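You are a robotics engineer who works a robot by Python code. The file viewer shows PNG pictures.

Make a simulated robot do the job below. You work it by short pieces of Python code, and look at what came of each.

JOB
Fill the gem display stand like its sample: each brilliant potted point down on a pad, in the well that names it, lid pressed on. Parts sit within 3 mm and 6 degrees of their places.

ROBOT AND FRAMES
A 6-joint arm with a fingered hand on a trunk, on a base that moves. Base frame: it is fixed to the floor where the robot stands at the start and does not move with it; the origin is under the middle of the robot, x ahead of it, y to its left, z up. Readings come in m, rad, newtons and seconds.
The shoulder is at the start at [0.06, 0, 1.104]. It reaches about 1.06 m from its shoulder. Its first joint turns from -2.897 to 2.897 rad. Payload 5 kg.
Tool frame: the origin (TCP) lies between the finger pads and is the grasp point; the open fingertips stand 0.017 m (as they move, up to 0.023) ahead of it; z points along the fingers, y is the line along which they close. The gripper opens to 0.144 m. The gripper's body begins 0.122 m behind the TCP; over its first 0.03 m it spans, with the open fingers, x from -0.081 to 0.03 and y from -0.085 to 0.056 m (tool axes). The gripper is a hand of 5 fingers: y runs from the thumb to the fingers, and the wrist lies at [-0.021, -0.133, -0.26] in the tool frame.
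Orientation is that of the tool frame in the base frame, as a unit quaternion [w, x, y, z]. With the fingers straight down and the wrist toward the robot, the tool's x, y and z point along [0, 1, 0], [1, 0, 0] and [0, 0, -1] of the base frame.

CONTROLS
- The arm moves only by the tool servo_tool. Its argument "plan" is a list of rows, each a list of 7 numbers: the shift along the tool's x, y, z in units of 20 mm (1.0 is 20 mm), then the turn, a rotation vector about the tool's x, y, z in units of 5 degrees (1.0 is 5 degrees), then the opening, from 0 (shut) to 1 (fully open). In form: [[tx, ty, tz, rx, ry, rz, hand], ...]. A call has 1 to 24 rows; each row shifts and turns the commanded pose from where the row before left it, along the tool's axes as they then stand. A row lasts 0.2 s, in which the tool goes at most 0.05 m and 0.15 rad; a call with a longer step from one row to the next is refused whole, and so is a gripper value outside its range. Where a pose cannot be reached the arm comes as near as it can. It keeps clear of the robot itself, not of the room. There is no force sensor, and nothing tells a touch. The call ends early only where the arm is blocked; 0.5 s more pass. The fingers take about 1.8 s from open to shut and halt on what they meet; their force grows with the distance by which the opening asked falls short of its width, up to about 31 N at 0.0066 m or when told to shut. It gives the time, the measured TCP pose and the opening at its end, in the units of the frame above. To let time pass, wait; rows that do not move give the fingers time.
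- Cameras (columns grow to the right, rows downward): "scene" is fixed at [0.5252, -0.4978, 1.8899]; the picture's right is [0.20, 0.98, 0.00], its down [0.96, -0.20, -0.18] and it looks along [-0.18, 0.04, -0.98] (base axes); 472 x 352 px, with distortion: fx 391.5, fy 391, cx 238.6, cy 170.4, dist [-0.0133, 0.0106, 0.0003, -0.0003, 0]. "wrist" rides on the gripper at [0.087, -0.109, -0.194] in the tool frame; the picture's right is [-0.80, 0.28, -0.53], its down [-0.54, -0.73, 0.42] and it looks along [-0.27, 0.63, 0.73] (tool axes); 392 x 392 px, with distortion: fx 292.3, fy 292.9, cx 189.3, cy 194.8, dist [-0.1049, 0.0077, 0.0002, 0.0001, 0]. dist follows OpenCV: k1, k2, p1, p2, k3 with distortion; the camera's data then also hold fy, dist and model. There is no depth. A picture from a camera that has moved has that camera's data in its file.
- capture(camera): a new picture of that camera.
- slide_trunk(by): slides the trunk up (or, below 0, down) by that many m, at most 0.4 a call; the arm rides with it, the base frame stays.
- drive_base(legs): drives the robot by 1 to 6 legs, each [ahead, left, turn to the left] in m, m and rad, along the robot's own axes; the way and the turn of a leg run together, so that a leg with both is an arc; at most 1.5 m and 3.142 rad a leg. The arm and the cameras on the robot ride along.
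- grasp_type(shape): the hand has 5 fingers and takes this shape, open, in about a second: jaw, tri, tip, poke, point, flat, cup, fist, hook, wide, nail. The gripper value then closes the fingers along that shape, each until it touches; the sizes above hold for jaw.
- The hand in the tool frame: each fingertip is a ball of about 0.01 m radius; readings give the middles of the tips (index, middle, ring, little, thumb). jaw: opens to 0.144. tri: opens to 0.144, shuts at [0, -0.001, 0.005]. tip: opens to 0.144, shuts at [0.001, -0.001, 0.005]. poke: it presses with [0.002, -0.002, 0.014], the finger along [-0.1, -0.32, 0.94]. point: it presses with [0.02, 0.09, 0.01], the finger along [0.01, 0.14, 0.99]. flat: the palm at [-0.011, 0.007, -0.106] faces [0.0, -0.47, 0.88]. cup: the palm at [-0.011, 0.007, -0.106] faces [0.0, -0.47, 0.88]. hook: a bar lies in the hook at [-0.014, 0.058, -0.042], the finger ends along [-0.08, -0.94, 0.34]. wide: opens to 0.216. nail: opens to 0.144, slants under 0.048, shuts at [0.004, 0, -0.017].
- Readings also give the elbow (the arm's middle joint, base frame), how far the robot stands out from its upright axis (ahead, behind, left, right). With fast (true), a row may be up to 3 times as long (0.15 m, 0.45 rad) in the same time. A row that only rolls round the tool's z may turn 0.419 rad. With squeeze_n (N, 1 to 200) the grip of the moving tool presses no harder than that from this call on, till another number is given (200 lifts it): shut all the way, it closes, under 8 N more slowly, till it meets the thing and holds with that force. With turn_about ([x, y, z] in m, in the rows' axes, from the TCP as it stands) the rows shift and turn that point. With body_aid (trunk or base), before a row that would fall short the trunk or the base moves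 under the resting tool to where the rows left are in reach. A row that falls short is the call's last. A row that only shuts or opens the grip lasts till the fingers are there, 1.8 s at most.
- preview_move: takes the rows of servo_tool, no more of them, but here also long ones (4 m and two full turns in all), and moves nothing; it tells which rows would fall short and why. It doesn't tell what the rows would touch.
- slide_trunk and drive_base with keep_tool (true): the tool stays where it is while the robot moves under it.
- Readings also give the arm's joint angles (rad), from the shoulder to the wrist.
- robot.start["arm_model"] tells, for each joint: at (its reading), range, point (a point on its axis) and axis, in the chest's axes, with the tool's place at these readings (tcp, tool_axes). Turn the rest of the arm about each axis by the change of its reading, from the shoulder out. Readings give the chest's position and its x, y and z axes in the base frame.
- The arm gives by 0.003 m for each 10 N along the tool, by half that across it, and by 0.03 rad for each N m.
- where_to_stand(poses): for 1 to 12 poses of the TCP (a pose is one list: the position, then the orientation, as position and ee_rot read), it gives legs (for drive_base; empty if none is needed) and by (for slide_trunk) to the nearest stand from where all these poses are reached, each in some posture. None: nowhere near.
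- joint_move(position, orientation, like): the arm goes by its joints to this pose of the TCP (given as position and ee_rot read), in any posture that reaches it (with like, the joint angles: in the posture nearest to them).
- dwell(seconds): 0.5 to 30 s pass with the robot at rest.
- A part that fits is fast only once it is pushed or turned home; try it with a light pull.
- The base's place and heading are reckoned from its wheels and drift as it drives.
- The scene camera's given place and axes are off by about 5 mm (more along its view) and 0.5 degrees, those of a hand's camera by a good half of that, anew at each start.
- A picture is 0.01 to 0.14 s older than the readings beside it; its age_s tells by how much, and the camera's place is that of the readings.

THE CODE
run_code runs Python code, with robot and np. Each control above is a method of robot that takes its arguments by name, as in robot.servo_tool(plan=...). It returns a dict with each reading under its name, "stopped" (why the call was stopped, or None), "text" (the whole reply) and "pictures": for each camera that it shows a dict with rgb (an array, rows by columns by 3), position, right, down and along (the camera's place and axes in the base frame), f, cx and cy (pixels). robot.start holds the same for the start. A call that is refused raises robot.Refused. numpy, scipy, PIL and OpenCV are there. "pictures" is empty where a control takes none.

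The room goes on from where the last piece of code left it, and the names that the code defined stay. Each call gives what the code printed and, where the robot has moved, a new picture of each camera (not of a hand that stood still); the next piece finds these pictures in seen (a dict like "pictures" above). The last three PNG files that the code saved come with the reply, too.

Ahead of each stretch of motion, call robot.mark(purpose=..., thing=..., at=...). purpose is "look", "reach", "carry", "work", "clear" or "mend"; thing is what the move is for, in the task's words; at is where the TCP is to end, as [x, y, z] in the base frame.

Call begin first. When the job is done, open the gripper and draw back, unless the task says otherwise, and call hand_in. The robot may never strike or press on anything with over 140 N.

Request:
begin()

```text
The code runs in /workdir/runs/start0.
time: 0.0
position: [0.1065, -0.4652, 1.1123]
ee_rot: [0.0, 0.707, 0.707, 0.0]
gripper_width: 0.1436
shape: jaw
fingertips: [[0.0092, 0.0812, 0.0053], [-0.0159, 0.0826, 0.0057], [-0.0397, 0.0833, 0.0009], [-0.0611, 0.0806, -0.0268], [0.0006, -0.083, 0.0031]]
joint angles: [1.747, 0.138, 0.0, 1.716, 0.103, 1.744, -2.417]
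elbow: [0.0454, -0.0877, 1.4498]
trunk travel left (down, up): [-0.513, 0.077]
robot x, y, heading: [-0.0029, 0.0017, 0.004]
stands out: [0.319, 0.319, 0.319, 0.553]
chest position: [-0.0013, -0.0009, 1.1044]
chest axes: [[1.0, 0.0, 0.0005], [0.0, 1.0, 0.0009], [-0.0005, -0.0009, 1.0]]
at 0 s; pictures: scene, wrist
```

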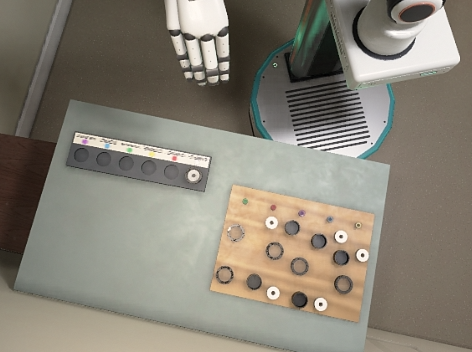

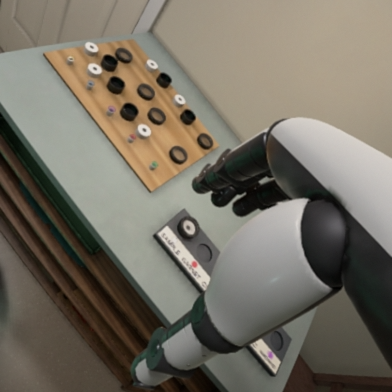

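```python
import numpy as np, cv2
from PIL import Image
print(robot.start.keys())
for k,v in robot.start.items():
    if k!='pictures': print(k, v)
for c,p in robot.start['pictures'].items():
    print(c,{k:v for k,v in p.items() if k!='rgb'})
s=robot.start['pictures']['scene']['rgb']; w=robot.start['pictures']['wrist']['rgb']
def crop(img,x0,y0,x1,y1,sc,name):
    im=Image.fromarray(img[y0:y1,x0:x1]).resize((int((x1-x0)*sc),int((y1-y0)*sc)),Image.BICUBIC); im.save(name)
crop(s,55,120,225,205,7,'a.png')
crop(s,200,175,385,330,6,'b.png')
crop(w,0,0,392,392,3,'c.png')
```

```text
dict_keys(['stopped', 'text', 'time', 'position', 'ee_rot', 'gripper_width', 'shape', 'fingertips', 'joint angles', 'elbow', 'trunk travel left (down, up)', 'robot x, y, heading', 'stands out', 'chest position', 'chest axes', 'pictures', 'arm_model'])
stopped None
text time: 0.0
position: [0.1065, -0.4652, 1.1123]
ee_rot: [0.0, 0.707, 0.707, 0.0]
gripper_width: 0.1436
shape: jaw
fingertips: [[0.0092, 0.0812, 0.0053], [-0.0159, 0.0826, 0.0057], [-0.0397, 0.0833, 0.0009], [-0.0611, 0.0806, -0.0268], [0.0006, -0.083, 0.0031]]
joint angles: [1.747, 0.138, 0.0, 1.716, 0.103, 1.744, -2.417]
elbow: [0.0454, -0.0877, 1.4498]
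trunk travel left (down, up): [-0.513, 0.077]
robot x, y, heading: [-0.0029, 0.0017, 0.004]
stands out: [0.319, 0.319, 0.319, 0.553]
chest position: [-0.0013, -0.0009, 1.1044]
chest axes: [[1.0, 0.0, 0.0005], [0.0, 1.0, 0.0009], [-0.0005, -0.0009, 1.0]]
time 0.0
position [0.1065, -0.4652, 1.1123]
ee_rot [0.0, 0.707, 0.707, 0.0]
gripper_width 0.1436
shape jaw
fingertips [[0.0092, 0.0812, 0.0053], [-0.0159, 0.0826, 0.0057], [-0.0397, 0.0833, 0.0009], [-0.0611, 0.0806, -0.0268], [0.0006, -0.083, 0.0031]]
joint angles [1.747, 0.138, 0.0, 1.716, 0.103, 1.744, -2.417]
elbow [0.0454, -0.0877, 1.4498]
trunk travel left (down, up) [-0.513, 0.077]
robot x, y, heading [-0.0029, 0.0017, 0.004]
stands out [0.319, 0.319, 0.319, 0.553]
chest position [-0.0013, -0.0009, 1.1044]
chest axes [[1.0, 0.0, 0.0005], [0.0, 1.0, 0.0009], [-0.0005, -0.0009, 1.0]]
arm_model {'at': [1.74725, 0.13788, 0.0, 1.71531, 0.1028, 1.74376, -2.41711], 'range': [[-2.86234, 2.86234], [-1.46608, 2.05949], [0.0, 0.0], [0.03491, 2.56563], [-2.86234, 2.86234], [-2.86234, 2.86234], [-3.00197, 3.00197]], 'point': [[0.0605, 0.0008, -0.1714], [0.0605, 0.001, 0.0002], [0.058, -0.0133, 0.1053], [0.0454, -0.0848, 0.3453], [0.0213, -0.2196, 0.3464], [-0.0257, -0.4835, 0.269], [0.0164, -0.4835, 0.213]], 'axis': [[-0.0005, -0.0009, -1.0], [0.9845, -0.1755, -0.0003], [0.0, 0.0, 0.0], [0.9845, -0.1755, -0.0003], [-0.1687, -0.9457, -0.2777], [0.7593, -0.6485, -0.0539], [0.6014, -0.0007, -0.7989]], 'slides': [False, False, False, False, False, False, False], 'tcp': [0.1075, -0.4624, 0.0087], 'tool_axes': [[0.0, 1.0, -0.0009], [1.0, 0.0, -0.0005], [-0.0005, -0.0009, -1.0]]}
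scene {'position': array([ 0.5252, -0.4978,  1.8899]), 'right': array([0.2008, 0.9796, 0.    ]), 'down': array([ 0.9638, -0.1976, -0.1789]), 'along': array([-0.1753,  0.0359, -0.9839]), 'f': 391.5, 'cx': 238.6, 'cy': 170.4, 'fy': 391.0, 'dist': array([-0.0133,  0.0106,  0.0003, -0.0003,  0.    ]), 'model': 'radial', 'age_s': 0.02}
wrist {'position': array([-0.0024, -0.3771,  1.3056]), 'right': array([ 0.2833, -0.7967,  0.5339]), 'down': array([-0.7259, -0.542 , -0.4235]), 'along': array([ 0.6267, -0.2676, -0.7319]), 'f': 292.3, 'cx': 189.3, 'cy': 194.8, 'fy': 292.9, 'dist': array([-1.049e-01,  7.700e-03,  2.000e-04,  1.000e-04,  0.000e+00]), 'model': 'radial', 'age_s': 0.027}
at 0 s; pictures: a.png, b.png, c.png
```

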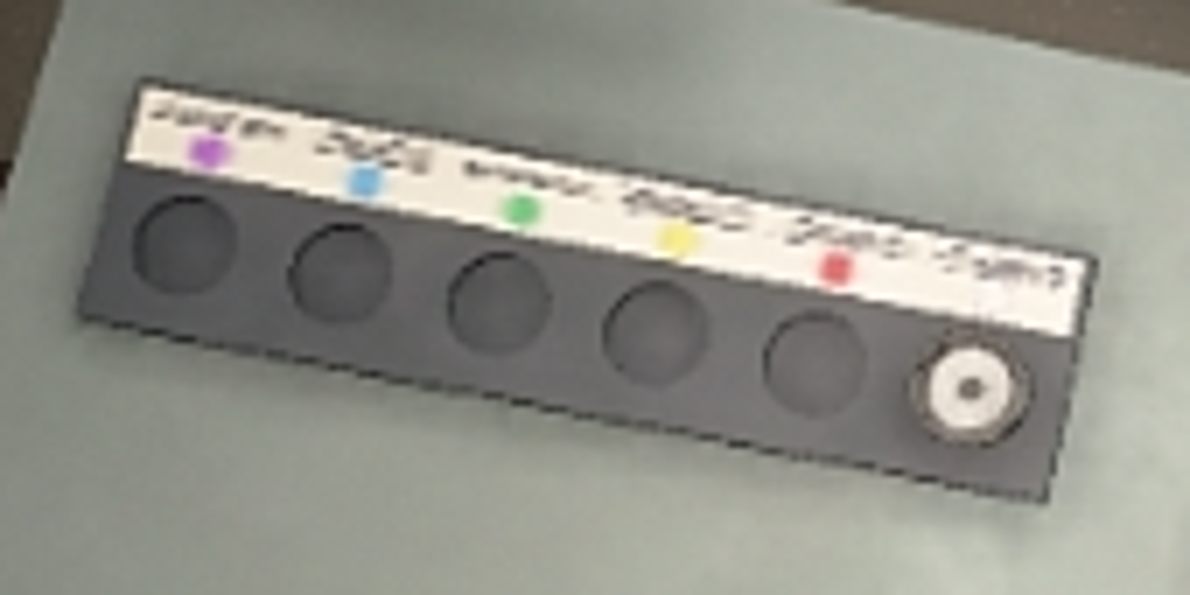

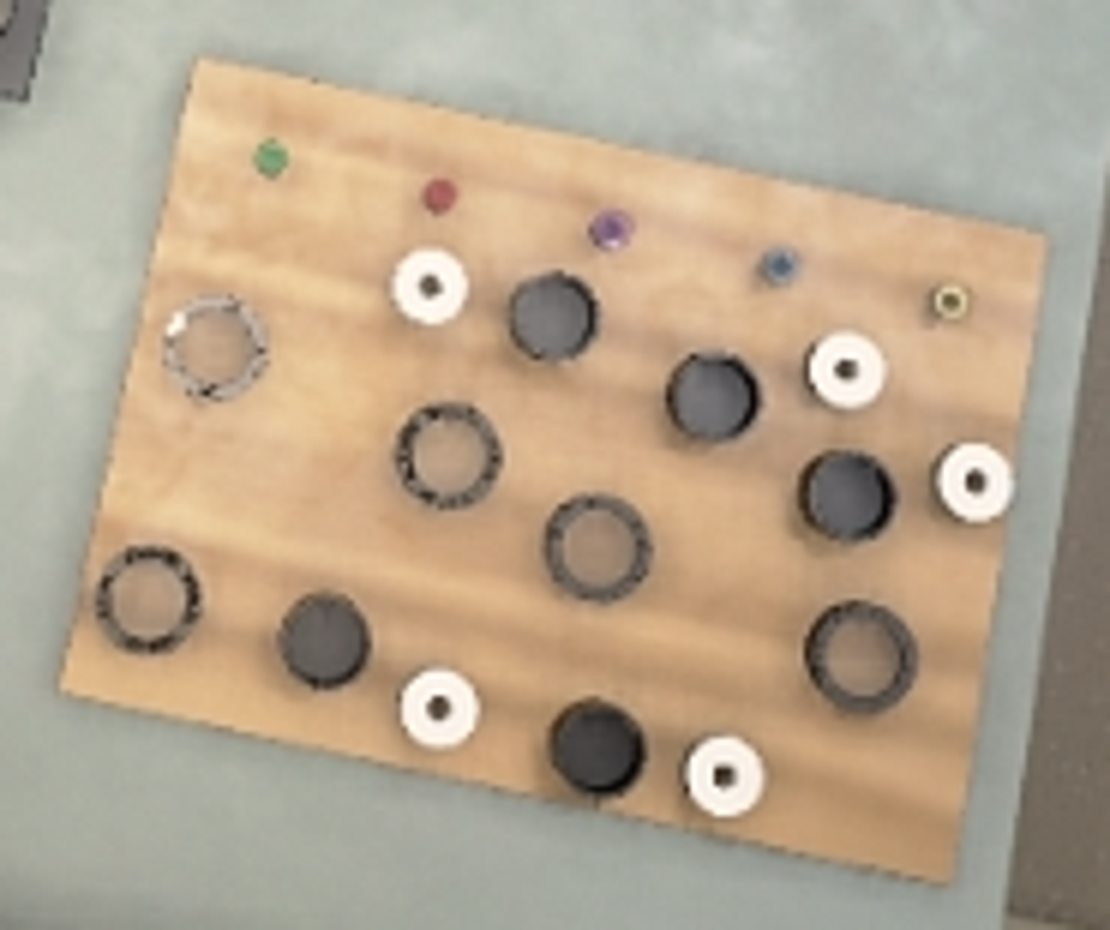

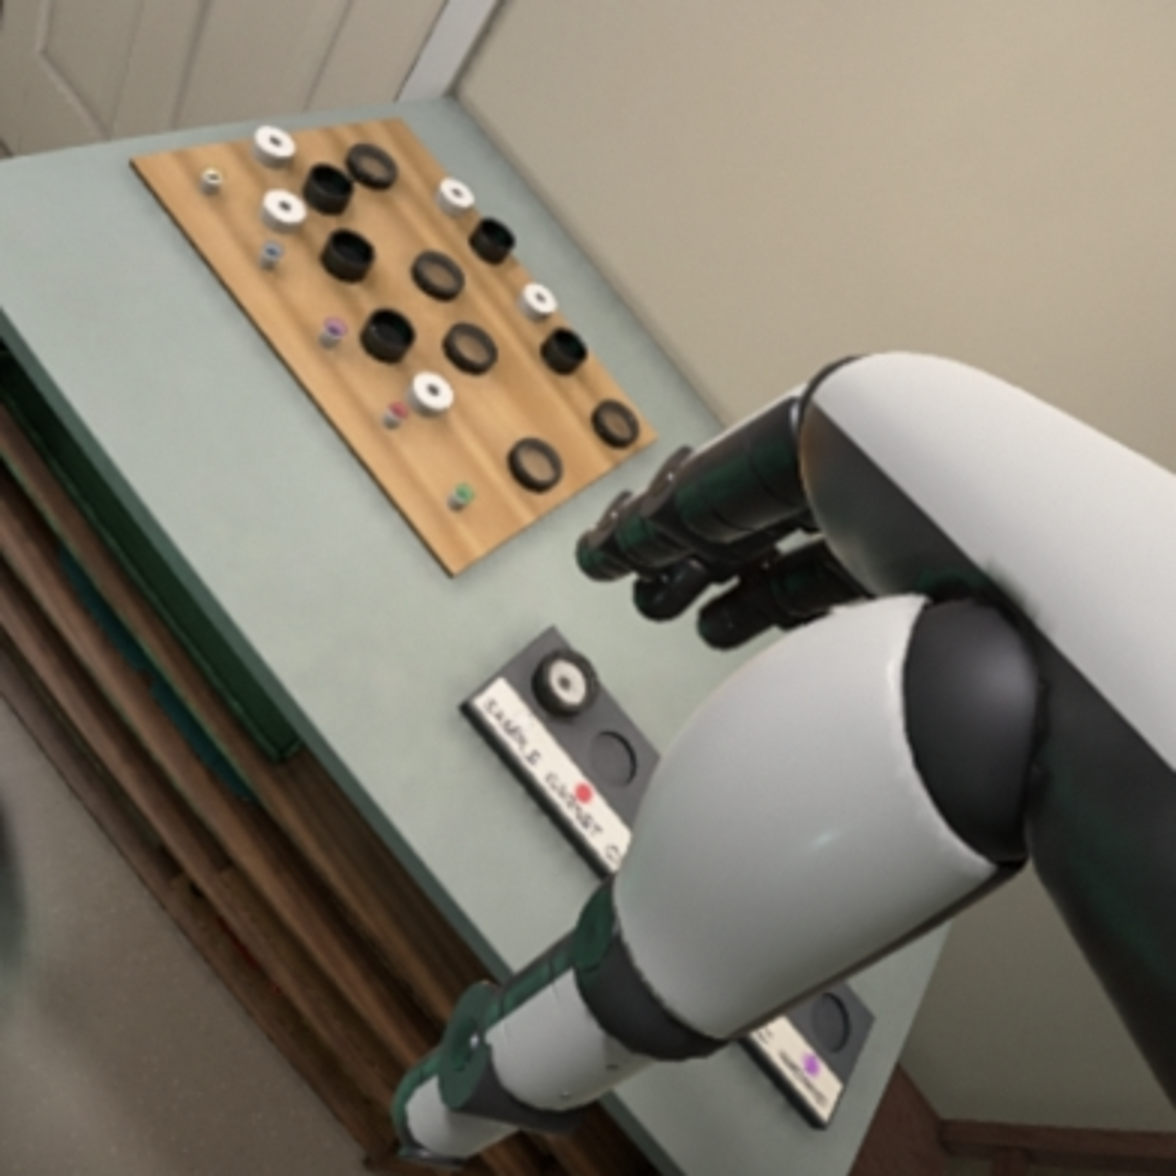

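```python
from scipy.spatial.transform import Rotation as Rot
from scipy.optimize import least_squares
def Kd(p): return np.array([[p['f'],0,p['cx']],[0,p['fy'],p['cy']],[0,0,1.]]), np.array(p['dist'],float)
def camR(p):
    M=np.array([p['right'],p['down'],p['along']],float).T
    U,_,Vt=np.linalg.svd(M); return U@Vt
def ray(p,uv):
    K,d=Kd(p); n=cv2.undistortPointsIter(np.array(uv,float).reshape(-1,1,2),K,d,None,None,(3,50,1e-9)).reshape(-1,2)
    r=np.c_[n,np.ones(len(n))]@camR(p).T
    r/=np.linalg.norm(r,axis=1)[:,None]
    return r if np.ndim(uv)>1 else r[0]
def proj(p,X):
    K,d=Kd(p); Xc=(np.array(X,float).reshape(-1,3)-p['position'])@camR(p)
    x=Xc[:,0]/Xc[:,2]; y=Xc[:,1]/Xc[:,2]; r2=x*x+y*y
    k=1+d[0]*r2+d[1]*r2**2+d[4]*r2**3
    xd=x*k+2*d[2]*x*y+d[3]*(r2+2*x*x); yd=y*k+d[2]*(r2+2*y*y)+2*d[3]*x*y
    uv=np.c_[K[0,0]*xd+K[0,2],K[1,1]*yd+K[1,2]]
    return uv if np.ndim(X)>1 else uv[0]
def onz(p,uv,z):
    r=ray(p,uv); 
    if r.ndim==1: return p['position']+r*(z-p['position'][2])/r[2]
    return p['position']+r*((z-p['position'][2])/r[:,2])[:,None]
def tri(obs):
    A=np.zeros((3,3));b=np.zeros(3)
    for p,uv in obs:
        r=ray(p,uv);M=np.eye(3)-np.outer(r,r);A+=M;b+=M@p['position']
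    X=np.linalg.solve(A,b)
    return X,[np.round(proj(p,X)-uv,1) for p,uv in obs]
S0=robot.start['pictures']['scene'];W0=robot.start['pictures']['wrist']
def fb(x,y): return np.array([200+(x+.5)/6-.5,175+(y+.5)/6-.5])
def fa(x,y): return np.array([55+(x+.5)/7-.5,120+(y+.5)/7-.5])
def fc(x,y): return np.array([(x+.5)/3-.5,(y+.5)/3-.5])
pairs={'bc0':(fb(197,58),fc(452,574)),'bc1':(fb(1048,237),fc(131,160)),'bc2':(fb(59,690),fc(657,438)),'bc3':(fb(953,885),fc(400,118)),
'pad1':(fb(430,286),fc(433,390)),'pad2':(fb(846,369),fc(284,207)),'pad3':(fb(975,482),fc(275,142)),'pad4':(fb(439,708),fc(539,298)),'pad5':(fb(724,775),fc(456,193)),
'green':(fb(271,158),fc(464,493)),'red':(fb(440,195),fc(399,411)),'purple':(fb(611,229),fc(336,328)),'blue':(fb(779,265),fc(273,250)),'yellow':(fb(950,301),fc(211,177)),
'sample':(fa(970,388),fc(566,683)),'reddot':(fa(836,269),fc(584,793)),'purpdot':(fa(209,151),fc(812,1064)),'well5':(fa(814,363),fc(614,757)),'well1':(fa(184,245),fc(830,1020)),
'sc1':(fa(1097,256),fc(461,704)),'sc2':(fa(1047,501),fc(553,627)),'lid1':(fb(215,347),fc(537,463)),'lid2':(fb(149,598),fc(616,421))}
for k,(a,b) in pairs.items():
    X,e=tri([(S0,a),(W0,b)]);print(k,X.round(4),e)
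c1=robot.capture(camera='scene');c2=robot.capture(camera='scene')
print(c1['text'])
a=c1['pictures']['scene']['rgb'].astype(float);b=c2['pictures']['scene']['rgb'].astype(float)
print(np.std(a-b),np.std(a-s))
```

```text
bc0 [ 0.3689 -0.4781  0.8092] [array([1.9, 0.1]), array([1.8, 1.7])]
bc1 [ 0.527  -0.1123  0.8079] [array([ 1.4, -0.5]), array([1.4, 1.3])]
bc2 [ 0.6349 -0.5937  0.8075] [array([2.2, 0.1]), array([1.5, 1.5])]
bc3 [ 0.7933 -0.226   0.8086] [array([ 1.9, -0.4]), array([1.3, 1.3])]
pad1 [ 0.4933 -0.3963  0.8254] [array([ 1.8, -0.2]), array([1.6, 1.5])]
pad2 [ 0.5661 -0.2215  0.824 ] [array([ 1.7, -0.5]), array([1.6, 1.5])]
pad3 [ 0.6258 -0.1774  0.8243] [array([ 1.8, -0.5]), array([1.5, 1.5])]
pad4 [ 0.6734 -0.4308  0.8236] [array([ 2.2, -0.2]), array([1.5, 1.5])]
pad5 [ 0.7254 -0.3153  0.8239] [array([ 2.2, -0.4]), array([1.5, 1.6])]
green [ 0.4229 -0.4549  0.8271] [array([ 1.7, -0. ]), array([1.6, 1.5])]
red [ 0.4542 -0.3836  0.826 ] [array([ 1.6, -0.2]), array([1.5, 1.4])]
purple [ 0.4844 -0.3118  0.8285] [array([ 1.5, -0.3]), array([1.4, 1.3])]
blue [ 0.515  -0.2405  0.8271] [array([ 1.7, -0.5]), array([1.7, 1.5])]
yellow [ 0.546  -0.1677  0.8231] [array([ 1.7, -0.6]), array([1.7, 1.6])]
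sample [ 0.3264 -0.579   0.8329] [array([1.8, 0.3]), array([1.7, 1.7])]
reddot [ 0.2664 -0.6237  0.8209] [array([1.8, 0.5]), array([1.8, 1.8])]
purpdot [ 0.1703 -0.8621  0.8206] [array([2.2, 1.3]), array([2.2, 2.6])]
well5 [ 0.3027 -0.638   0.8217] [array([2.1, 0.5]), array([2., 2.])]
well1 [ 0.2066 -0.8769  0.8188] [array([2.5, 1.4]), array([2.4, 2.8])]
sc1 [ 0.2798 -0.5211  0.8145] [array([1.7, 0.2]), array([1.7, 1.7])]
sc2 [ 0.3733 -0.5597  0.8171] [array([1.4, 0.2]), array([1.3, 1.2])]
lid1 [ 0.5009 -0.4965  0.8192] [array([1.9, 0. ]), array([1.5, 1.5])]
lid2 [ 0.603  -0.5458  0.8197] [array([2.3, 0.1]), array([1.7, 1.6])]
taken
1.0812476331030907 1.0836283829788247
at 0 s; pictures: none, as the robot has not moved
```

```python
AM=robot.start['arm_model']
q0=np.array(AM['at']);PT=np.array(AM['point']);AX=np.array(AM['axis']);RG=np.array(AM['range'])
Rt0=np.array(AM['tool_axes']).T; 
U,_,Vt=np.linalg.svd(Rt0);Rt0=U@Vt; pt0=np.array(AM['tcp'])
def fk(q):
    R=np.eye(3);t=np.zeros(3);pts=[]
    for i in range(7):
        pts.append(R@PT[i]+t)
        if i==2: continue
        a=AX[i]/np.linalg.norm(AX[i]);Ri=Rot.from_rotvec(a*(q[i]-q0[i])).as_matrix()
        t=t+R@(PT[i]-Ri@PT[i]);R=R@Ri
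    return R@pt0+t,R@Rt0,np.array(pts)
def Ryaw(a):  # tool y at azimuth a (deg), z down
    a=np.radians(a);y=np.array([np.cos(a),np.sin(a),0]);z=np.array([0,0,-1.]);return np.c_[np.cross(y,z),y,z]
def quat(R):
    x,y,z,w=Rot.from_matrix(R).as_quat();return [w,x,y,z]
def Rq(q): return Rot.from_quat([q[1],q[2],q[3],q[0]]).as_matrix()
idx=[0,1,3,4,5,6]
def ik(p,R,qi,base=(0,0,0,1.1044)):
    Rb=Rot.from_euler('z',base[2]).as_matrix();pc=Rb.T@(np.array(p)-[base[0],base[1],base[3]]);Rc=Rb.T@R
    def f(x):
        q=qi.copy();q[idx]=x;pp,RR,_=fk(q)
        return np.r_[pp-pc,0.2*Rot.from_matrix(RR@Rc.T).as_rotvec()]
    r=least_squares(f,np.clip(qi[idx],RG[idx,0]+1e-6,RG[idx,1]-1e-6),bounds=(RG[idx,0],RG[idx,1]))
    q=qi.copy();q[idx]=r.x;return q,np.linalg.norm(r.fun)
def sv(q):
    p,R,_=fk(q);J=[]
    for i in idx:
        d=q.copy();d[i]+=1e-5;pp,RR,_=fk(d);J.append(np.r_[pp-p,0.2*Rot.from_matrix(RR@R.T).as_rotvec()]/1e-5)
    return np.linalg.svd(np.array(J))[1][-1]
for uv in [(70,100),(390,165),(14,289),(357,351)]:
    print(onz(S0,uv,0.805).round(3))
pts={'well1':(0.2066,-0.8769),'well5':(0.3027,-0.638),'green':(0.4229,-0.4549),'yellow':(0.546,-0.1677),'pad3':(0.6258,-0.1774),'pad5':(0.7254,-0.3153),'pad4':(0.6734,-0.4308),'lid2':(0.603,-0.5458)}
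for base in [(0,0,0,1.1044),(0,0,0,1.0)]:
  print(base)
  for k,p in pts.items():
    out=[]
    for yaw in [-110,-90,-70,-45,-22,0,25,50]:
        q=q0.copy();ok=True
        for t in np.linspace(0.2,1,5):
            pp=(1-t)*np.array([0.1065,-0.4652,1.1123])+t*np.array([*p,0.83])
            q,e=ik(pp,Ryaw(yaw*t),q,base)
        out.append(f"{yaw}:{'%.3f'%sv(q) if e<1e-4 else 'X'}")
    print(k,out)
```

```text
[ 0.028 -0.898  0.805]
[ 0.403 -0.035  0.805]
[ 0.528 -1.112  0.805]
[ 0.863 -0.252  0.805]
(0, 0, 0, 1.1044)
well1 ['-110:0.015', '-90:0.030', '-70:0.017', '-45:X', '-22:X', '0:X', '25:X', '50:X']
well5 ['-110:0.047', '-90:0.024', '-70:0.011', '-45:0.033', '-22:0.058', '0:0.064', '25:0.047', '50:X']
green ['-110:0.061', '-90:0.040', '-70:0.018', '-45:0.010', '-22:0.035', '0:0.060', '25:0.077', '50:0.071']
yellow ['-110:0.081', '-90:0.072', '-70:0.052', '-45:0.026', '-22:X', '0:0.025', '25:0.050', '50:0.076']
pad3 ['-110:0.074', '-90:0.073', '-70:0.056', '-45:0.028', '-22:0.004', '0:0.022', '25:0.050', '50:0.073']
pad5 ['-110:0.049', '-90:0.061', '-70:0.053', '-45:0.029', '-22:0.022', '0:0.040', '25:0.058', '50:0.043']
pad4 ['-110:0.053', '-90:0.059', '-70:0.045', '-45:0.024', '-22:0.030', '0:0.050', '25:0.052', '50:X']
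lid2 ['-110:0.053', '-90:0.054', '-70:0.038', '-45:0.028', '-22:0.042', '0:0.053', '25:0.027', '50:X']
(0, 0, 0, 1.0)
well1 ['-110:X', '-90:0.023', '-70:X', '-45:X', '-22:X', '0:X', '25:X', '50:X']
well5 ['-110:0.058', '-90:0.039', '-70:0.030', '-45:0.047', '-22:0.066', '0:0.064', '25:0.045', '50:X']
green ['-110:0.072', '-90:0.052', '-70:0.029', '-45:0.022', '-22:0.047', '0:0.071', '25:0.079', '50:0.071']
yellow ['-110:0.084', '-90:0.083', '-70:0.065', '-45:0.035', '-22:0.013', '0:0.032', '25:0.063', '50:0.086']
pad3 ['-110:0.074', '-90:0.078', '-70:0.067', '-45:0.039', '-22:0.020', '0:0.033', '25:0.062', '50:0.079']
pad5 ['-110:0.046', '-90:0.060', '-70:0.061', '-45:0.044', '-22:0.040', '0:0.053', '25:0.060', '50:0.040']
pad4 ['-110:0.050', '-90:0.061', '-70:0.056', '-45:0.042', '-22:0.046', '0:0.058', '25:0.050', '50:X']
lid2 ['-110:0.051', '-90:0.058', '-70:0.051', '-45:0.045', '-22:0.054', '0:0.054', '25:0.020', '50:X']
at 0 s; pictures: none, as the robot has not moved
```

```python
uax=np.array([0.385,0.923,0]);uax/=np.linalg.norm(uax);nax=np.array([uax[1],-uax[0],0])
for du in [-0.15,-0.22,-0.3]:
 for hz in [1.1044,0.95]:
  b=du*uax;base=(b[0],b[1],-0.39,hz)
  print(np.round(base,3))
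  for k,p in pts.items():
    out=[]
    for yaw in [-90,-70,-45,-22,0,20,40]:
        q=q0.copy();q[0]=1.0
        ps,Rs,_=fk(q);Rb=Rot.from_euler('z',base[2]).as_matrix();ps=Rb@ps+[base[0],base[1],hz];Rs=Rb@Rs
        y0=np.degrees(np.arctan2(Rs[1,1],Rs[0,1]))
        for t in np.linspace(0.2,1,5):
            pp=(1-t)*ps+t*np.array([*p,0.83])
            q,e=ik(pp,Ryaw(y0*(1-t)+yaw*t),q,base)
        out.append(f"{yaw}:{'%.3f'%sv(q) if e<1e-4 else '  X  '}")
    print('%7s'%k,' '.join(out))
```

```text
[-0.058 -0.138 -0.39   1.104]
  well1 -90:0.027 -70:0.024 -45:0.044 -22:0.056 0:0.039 20:  X   40:  X  
  well5 -90:0.033 -70:0.013 -45:0.017 -22:0.041 0:0.065 20:0.078 40:0.075
  green -90:0.057 -70:0.035 -45:0.015 -22:0.019 0:0.040 20:0.062 40:0.080
 yellow -90:0.079 -70:0.071 -45:0.045 -22:0.021 0:0.010 20:0.025 40:0.047
   pad3 -90:0.071 -70:0.070 -45:0.047 -22:0.021 0:0.004 20:0.027 40:0.050
   pad5 -90:0.052 -70:0.060 -45:0.043 -22:0.023 0:0.028 20:0.047 40:0.057
   pad4 -90:0.061 -70:0.056 -45:0.031 -22:0.019 0:0.035 20:0.055 40:0.057
   lid2 -90:0.062 -70:0.045 -45:0.020 -22:0.023 0:0.046 20:0.060 40:0.054
[-0.058 -0.138 -0.39   0.95 ]
  well1 -90:0.052 -70:0.051 -45:0.060 -22:0.055 0:0.029 20:  X   40:  X  
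  well5 -90:0.052 -70:0.032 -45:0.035 -22:0.060 0:0.081 20:0.081 40:0.074
  green -90:0.076 -70:0.054 -45:0.028 -22:0.034 0:0.059 20:0.081 40:0.088
 yellow -90:0.080 -70:0.083 -45:0.065 -22:0.039 0:0.027 20:0.043 40:0.066
   pad3 -90:0.068 -70:0.075 -45:0.065 -22:0.042 0:0.034 20:0.048 40:0.068
   pad5 -90:0.046 -70:0.060 -45:0.059 -22:0.049 0:0.053 20:0.061 40:0.056
   pad4 -90:0.059 -70:0.064 -45:0.053 -22:0.047 0:0.056 20:0.063 40:0.055
   lid2 -90:0.065 -70:0.061 -45:0.046 -22:0.049 0:0.062 20:0.062 40:0.049
[-0.085 -0.203 -0.39   1.104]
  well1 -90:0.024 -70:0.012 -45:0.035 -22:0.059 0:0.062 20:0.047 40:0.000
  well5 -90:0.039 -70:0.020 -45:0.014 -22:0.034 0:0.058 20:0.077 40:0.082
  green -90:0.064 -70:0.043 -45:0.020 -22:0.015 0:0.032 20:0.053 40:0.074
 yellow -90:0.075 -70:0.075 -45:0.053 -22:0.028 0:0.007 20:0.018 40:0.040
   pad3 -90:0.063 -70:0.070 -45:0.054 -22:0.028 0:0.006 20:0.022 40:0.045
   pad5 -90:0.041 -70:0.057 -45:0.049 -22:0.029 0:0.028 20:0.044 40:0.055
   pad4 -90:0.058 -70:0.060 -45:0.037 -22:0.020 0:0.030 20:0.050 40:0.058
   lid2 -90:0.064 -70:0.051 -45:0.024 -22:0.017 0:0.039 20:0.058 40:0.060
[-0.085 -0.203 -0.39   0.95 ]
  well1 -90:0.047 -70:0.042 -45:0.056 -22:0.067 0:0.059 20:0.040 40:  X  
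  well5 -90:0.058 -70:0.035 -45:0.029 -22:0.052 0:0.078 20:0.087 40:0.083
  green -90:0.083 -70:0.063 -45:0.034 -22:0.027 0:0.049 20:0.073 40:0.089
 yellow -90:0.074 -70:0.080 -45:0.071 -22:0.047 0:0.029 20:0.038 40:0.059
   pad3 -90:0.059 -70:0.070 -45:0.069 -22:0.049 0:0.037 20:0.045 40:0.063
   pad5 -90:0.032 -70:0.053 -45:0.060 -22:0.053 0:0.054 20:0.059 40:0.054
   pad4 -90:0.054 -70:0.063 -45:0.057 -22:0.047 0:0.054 20:0.062 40:0.057
   lid2 -90:0.065 -70:0.064 -45:0.048 -22:0.045 0:0.058 20:0.065 40:0.057
[-0.115 -0.277 -0.39   1.104]
  well1 -90:0.026 -70:0.004 -45:0.026 -22:0.053 0:0.070 20:0.067 40:0.056
  well5 -90:0.047 -70:0.028 -45:  X   -22:0.027 0:0.049 20:0.070 40:0.084
  green -90:0.073 -70:0.053 -45:0.028 -22:0.014 0:0.024 20:0.043 40:0.065
 yellow -90:0.066 -70:0.073 -45:0.061 -22:0.036 0:0.011 20:0.011 40:0.034
   pad3 -90:0.049 -70:0.063 -45:0.061 -22:0.038 0:0.015 20:0.019 40:0.041
   pad5 -90:  X   -70:0.045 -45:0.053 -22:0.037 0:0.031 20:0.042 40:0.051
   pad4 -90:0.050 -70:0.060 -45:0.045 -22:0.024 0:0.027 20:0.046 40:0.057
   lid2 -90:0.064 -70:0.057 -45:0.030 -22:0.015 0:0.031 20:0.053 40:0.062
[-0.115 -0.277 -0.39   0.95 ]
  well1 -90:0.047 -70:0.034 -45:0.047 -22:0.069 0:0.074 20:0.065 40:0.051
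  well5 -90:0.068 -70:0.044 -45:0.024 -22:0.042 0:0.069 20:0.089 40:0.089
  green -90:0.087 -70:0.073 -45:0.044 -22:0.025 0:0.039 20:0.062 40:0.084
 yellow -90:0.062 -70:0.073 -45:0.075 -22:0.055 0:0.036 20:0.036 40:0.054
   pad3 -90:0.042 -70:0.059 -45:0.068 -22:0.057 0:0.043 20:0.045 40:0.060
   pad5 -90:  X   -70:0.038 -45:0.056 -22:0.056 0:0.058 20:0.057 40:0.049
   pad4 -90:0.044 -70:0.059 -45:0.060 -22:0.050 0:0.052 20:0.060 40:0.057
   lid2 -90:0.063 -70:0.066 -45:0.052 -22:0.043 0:0.054 20:0.065 40:0.061
at 0 s; pictures: none, as the robot has not moved
```

```python
for uv in [(5,720),(200,960),(370,1170)]:
    X=onz(W0,fc(*uv),0.0);print('floor',X.round(3),X@nax,X@uax)
for uv in [(5,312),(300,680),(680,1160)]:
    X=onz(W0,fc(*uv),0.805);print('edge',X.round(3),X@nax,X@uax)
ST={'p':np.array(robot.start['position']),'R':Rq(robot.start['ee_rot']),'g':1.0,'last':robot.start}
VIEWS=[]
def upd(r,sync=False):
    ST['last']=r
    if sync: ST['p']=np.array(r['position']);ST['R']=Rq(r['ee_rot'])
def yawof(R): return np.degrees(np.arctan2(R[1,1],R[0,1]))
def rows_from(poses):
    p,R=ST['p'].copy(),ST['R'].copy();rows=[]
    for (pp,RR,g) in poses:
        t=R.T@(pp-p)/0.02;rv=Rot.from_matrix(R.T@RR).as_rotvec()/np.radians(5)
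        rows.append([*map(float,t),*map(float,rv),float(np.clip(g,0,1))]);p,R=pp,RR
    return rows
def run(poses,verbose=True,**kw):
    assert len(poses)<=24,len(poses)
    r=robot.servo_tool(plan=rows_from(poses),**kw)
    ST['p'],ST['R'],ST['g']=poses[-1][0].copy(),poses[-1][1].copy(),poses[-1][2]
    upd(r)
    e=np.array(r['position'])-ST['p'];er=Rot.from_matrix(Rq(r['ee_rot'])@ST['R'].T).as_rotvec()
    if verbose: print('t',r['time'],'n',len(poses),'pos',r['position'],'err mm',(e*1e3).round(1),'rot deg',np.degrees(er).round(2),'w',r['gripper_width'],'stop',r['stopped'])
    if r['stopped']: print(r['text']);upd(r,True)
    return r
def path(wps,R1=None,g1=None,vmax=0.045,vend=None,vstart=None,acc=0.015,blend=0.04,rspan=(0,1),gspan=(0,1),wmax=0.13,nmin=1):
    """rounded polyline from the commanded pose through wps, eased; turn and opening go along"""
    P=[ST['p'].copy()]+[np.array(w,float) for w in wps];R0=ST['R'];g0=ST['g']
    R1=R0 if R1 is None else R1;g1=g0 if g1 is None else g1
    pts=[P[0]]
    for i in range(1,len(P)-1):
        a=P[i-1]-P[i];b=P[i+1]-P[i];la,lb=np.linalg.norm(a),np.linalg.norm(b)
        if la<1e-6 or lb<1e-6: continue
        A=P[i]+a/la*min(blend,la*0.5);B=P[i]+b/lb*min(blend,lb*0.5)
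        for t in np.linspace(0,1,15): pts.append((1-t)**2*A+2*t*(1-t)*P[i]+t*t*B)
    pts.append(P[-1]);pts=np.array(pts)
    sl=np.r_[0,np.cumsum(np.linalg.norm(np.diff(pts,axis=0),axis=1))];L=max(sl[-1],1e-9)
    ss=np.linspace(0,L,600);v0=vstart or 0.006;v1=vend or 0.004
    v=np.minimum(vmax,np.minimum(np.sqrt(v0**2+2*acc*ss),np.sqrt(v1**2+2*acc*0.7*(L-ss))))
    tt=np.r_[0,np.cumsum(np.diff(ss)/(0.5*(v[1:]+v[:-1])))]
    rv=Rot.from_matrix(R0.T@R1).as_rotvec()
    n=max(nmin,int(np.ceil(tt[-1])),int(np.ceil(np.linalg.norm(rv)*1.5/wmax/(rspan[1]-rspan[0]))))
    out=[]
    sm=lambda x:(lambda y:y*y*(3-2*y))(np.clip(x,0,1))
    for k in range(1,n+1):
        s_=np.interp(k/n*tt[-1],tt,ss);pp=np.array([np.interp(s_,sl,pts[:,j]) for j in range(3)])
        out.append((pp,R0@Rot.from_rotvec(rv*sm((k/n-rspan[0])/(rspan[1]-rspan[0]))).as_matrix(),g0+(g1-g0)*np.clip((k/n-gspan[0])/(gspan[1]-gspan[0]),0,1)))
    out[-1]=(P[-1],R1,g1)
    return out
def snap(name,cam='wrist'):
    p=dict(robot.capture(camera=cam)['pictures'][cam]);r=ST['last']
    p.update(name=name,cam=cam,tp=np.array(r['position']),tR=Rq(r['ee_rot']),tips=np.array(r['fingertips']),w=r['gripper_width'],q=np.array(r['joint angles']))
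    VIEWS.append(p);return p
def show(p,name='v.png',box=None,sc=3):
    im=p['rgb'];box=box or (0,0,im.shape[1],im.shape[0]);crop(im,*box,sc,name)
```

```text
floor [ 0.356 -0.17   0.   ] 0.3936706289947083 -0.020314714508580193
floor [ 0.202 -0.557  0.   ] 0.40077154857781994 -0.4365265324177255
floor [ 0.051 -0.893  0.   ] 0.3909752678388068 -0.8047126651935256
edge [ 0.35  -0.139  0.805] 0.3763565910302029 0.006679658647823449
edge [ 0.242 -0.419  0.805] 0.38434734292844785 -0.29396797547873
edge [ 0.084 -0.77   0.805] 0.374247766901701 -0.6777770547366825
at 0 s; pictures: none, as the robot has not moved
```

```python
robot.mark(purpose='reach',thing='first pot',at=[0.03,-0.65,0.96])
r=robot.drive_base(legs=[[-0.078,-0.184,0.0]]);print(r['text']);upd(r,True)
r=robot.slide_trunk(by=-0.16);print(r['text']);upd(r,True)
```

```text
time: 1.9
position: [0.0303, -0.6499, 1.1122]
ee_rot: [0.0, 0.708, 0.706, 0.003]
gripper_width: 0.1436
shape: jaw
fingertips: [[0.0092, 0.0812, 0.0053], [-0.0159, 0.0826, 0.0057], [-0.0397, 0.0833, 0.0009], [-0.0611, 0.0806, -0.0268], [0.0006, -0.083, 0.0031]]
joint angles: [1.747, 0.14, 0.0, 1.714, 0.101, 1.745, -2.417]
elbow: [-0.0301, -0.2724, 1.4489]
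trunk travel left (down, up): [-0.513, 0.077]
robot x, y, heading: [-0.0723, -0.1843, -0.0]
stands out: [0.319, 0.319, 0.319, 0.553]
chest position: [-0.0765, -0.1851, 1.1039]
chest axes: [[1.0, -0.0011, 0.0005], [0.0011, 1.0, 0.001], [-0.0005, -0.001, 1.0]]
time: 4.4
position: [0.0311, -0.6486, 0.9526]
ee_rot: [0.0, 0.708, 0.706, 0.002]
gripper_width: 0.1436
shape: jaw
fingertips: [[0.0092, 0.0812, 0.0053], [-0.0159, 0.0826, 0.0057], [-0.0397, 0.0833, 0.0009], [-0.0611, 0.0806, -0.0268], [0.0006, -0.083, 0.0031]]
joint angles: [1.747, 0.138, 0.0, 1.716, 0.103, 1.744, -2.417]
elbow: [-0.0283, -0.2685, 1.2894]
trunk travel left (down, up): [-0.353, 0.237]
robot x, y, heading: [-0.0723, -0.1843, -0.0]
stands out: [0.319, 0.319, 0.319, 0.553]
chest position: [-0.0765, -0.1861, 0.9453]
chest axes: [[1.0, -0.0011, 0.0005], [0.0011, 1.0, 0.0009], [-0.0005, -0.0009, 1.0]]
at 4 s; pictures: scene, wrist
```

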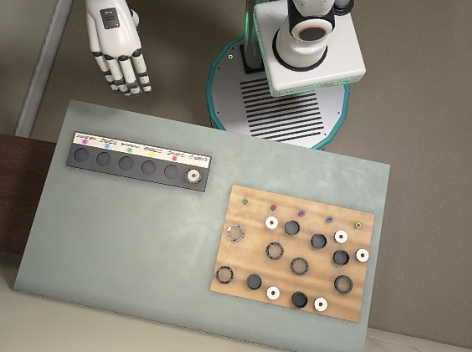

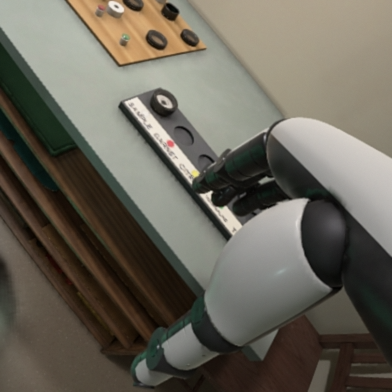

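```python
def snap(name,cam='wrist',n=4):
    ps=[robot.capture(camera=cam)['pictures'][cam] for _ in range(n)]
    p=dict(ps[-1]);p['rgbf']=np.mean([q['rgb'].astype(np.float32) for q in ps],0);p['rgb']=np.clip(p['rgbf']+.5,0,255).astype(np.uint8);r=ST['last']
    p.update(name=name,cam=cam,tp=np.array(r['position']),tR=Rq(r['ee_rot']),tips=np.array(r['fingertips']),w=r['gripper_width'],q=np.array(r['joint angles']))
    VIEWS.append(p);return p
S1=snap('S1','scene',10);W1=snap('W1')
robot.mark(purpose='reach',thing='first pot',at=[0.25,-0.63,0.895])
r=robot.grasp_type(shape='tri');upd(r);print(r['text'])
r=run(path([[0.25,-0.63,0.895]],Ryaw(-22),0.55));print(r['text'])
W2=snap('W2');show(W2)
```

```text
time: 5.3
position: [0.031, -0.6487, 0.9525]
ee_rot: [0.0, 0.708, 0.706, 0.002]
gripper_width: 0.1422
shape: tri
fingertips: [[0.012, 0.0811, 0.0055], [-0.0132, 0.0821, 0.006], [-0.0356, -0.0105, -0.072], [-0.0525, -0.0123, -0.0804], [0.0006, -0.083, 0.0031]]
joint angles: [1.747, 0.138, 0.0, 1.717, 0.105, 1.742, -2.417]
elbow: [-0.0283, -0.2685, 1.2894]
trunk travel left (down, up): [-0.353, 0.237]
robot x, y, heading: [-0.0723, -0.1843, -0.0]
stands out: [0.319, 0.319, 0.319, 0.553]
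chest position: [-0.0765, -0.1861, 0.9452]
chest axes: [[1.0, -0.0011, 0.0005], [0.0011, 1.0, 0.0009], [-0.0005, -0.0009, 1.0]]
t 7.5 n 8 pos [0.2486, -0.6286, 0.8923] err mm [-1.4  1.4 -2.7] rot deg [0.06 0.32 0.4 ] w 0.0771 stop None
time: 7.5
position: [0.2486, -0.6286, 0.8923]
ee_rot: [-0.002, 0.827, 0.562, -0.002]
gripper_width: 0.0771
shape: tri
fingertips: [[0.0113, 0.0477, 0.0056], [-0.0131, 0.0481, 0.005], [-0.0351, -0.0102, -0.0803], [-0.0522, -0.012, -0.0889], [0.0004, -0.048, 0.004]]
joint angles: [1.255, 0.028, 0.0, 1.991, 0.442, 0.937, -1.536]
elbow: [-0.0007, -0.2306, 1.2947]
joints allow a turn about the tool's z of: [0.524, -1.396]
trunk travel left (down, up): [-0.353, 0.237]
robot x, y, heading: [-0.0723, -0.1843, -0.0]
stands out: [0.415, 0.319, 0.319, 0.538]
chest position: [-0.076, -0.1859, 0.9452]
chest axes: [[1.0, -0.001, 0.0], [0.001, 1.0, 0.0007], [0.0, -0.0007, 1.0]]
at 8 s; pictures: scene, wrist, v.png
```

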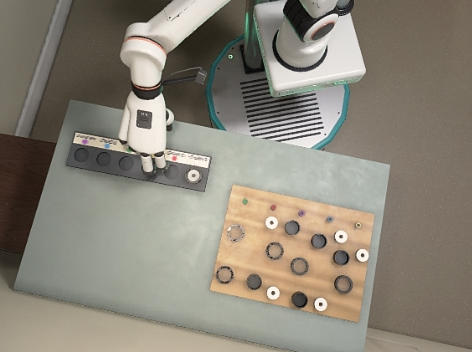

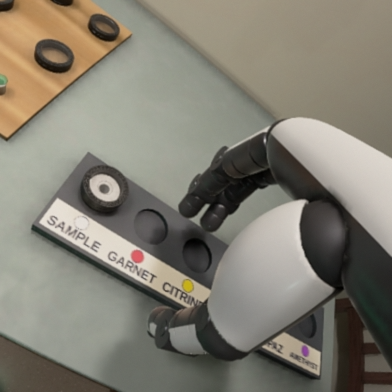

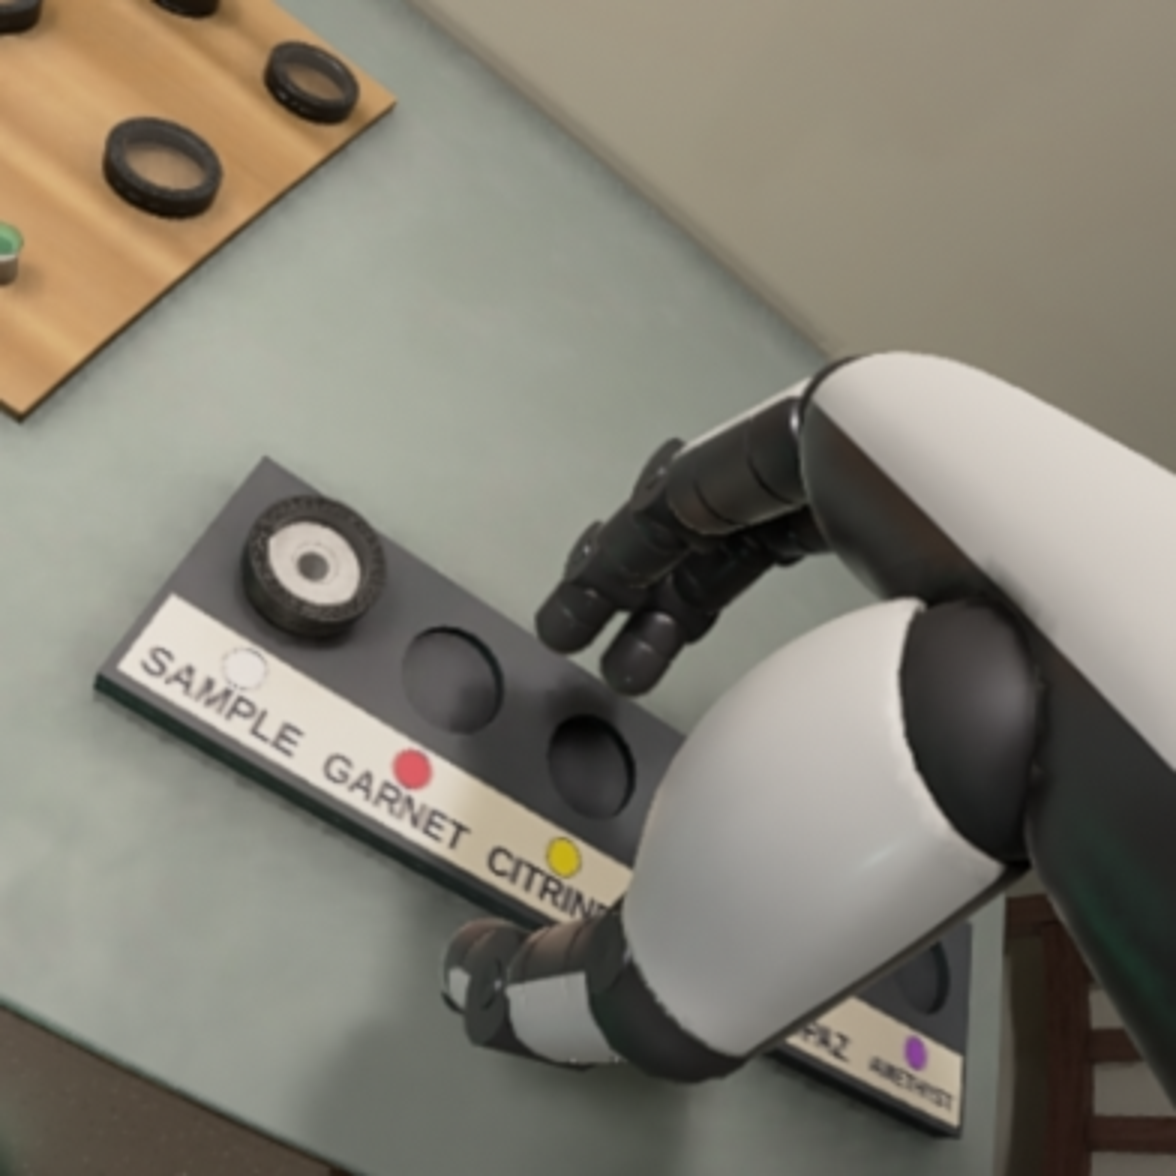

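```python
show(W2,'a.png',(70,150,190,270),9)
robot.mark(purpose='reach',thing='first pot',at=[0.43,-0.43,0.895])
r=run(path([[0.43,-0.43,0.895]],Ryaw(-12),0.5));print(r['text'])
W3=snap('W3');show(W3)
```

```text
t 9.9 n 9 pos [0.4309, -0.4302, 0.8931] err mm [ 0.9 -0.2 -1.9] rot deg [-0.31  0.2   0.14] w 0.0729 stop None
time: 9.9
position: [0.4309, -0.4302, 0.8931]
ee_rot: [0.001, 0.776, 0.63, -0.003]
gripper_width: 0.0729
shape: tri
fingertips: [[0.0123, 0.0462, 0.0062], [-0.0136, 0.0473, 0.0061], [-0.0349, -0.0093, -0.0778], [-0.0523, -0.0122, -0.0876], [0.0004, -0.048, 0.004]]
joint angles: [0.648, -0.094, 0.0, 2.122, 0.314, 0.66, -0.951]
elbow: [-0.0127, -0.1869, 1.3007]
joints allow a turn about the tool's z of: [0.0, -1.745]
trunk travel left (down, up): [-0.353, 0.237]
robot x, y, heading: [-0.0723, -0.1843, -0.0]
stands out: [0.598, 0.319, 0.319, 0.337]
chest position: [-0.0749, -0.1854, 0.9441]
chest axes: [[1.0, -0.001, -0.0004], [0.001, 1.0, 0.0002], [0.0004, -0.0002, 1.0]]
at 10 s; pictures: scene, wrist, a.png, v.png
```

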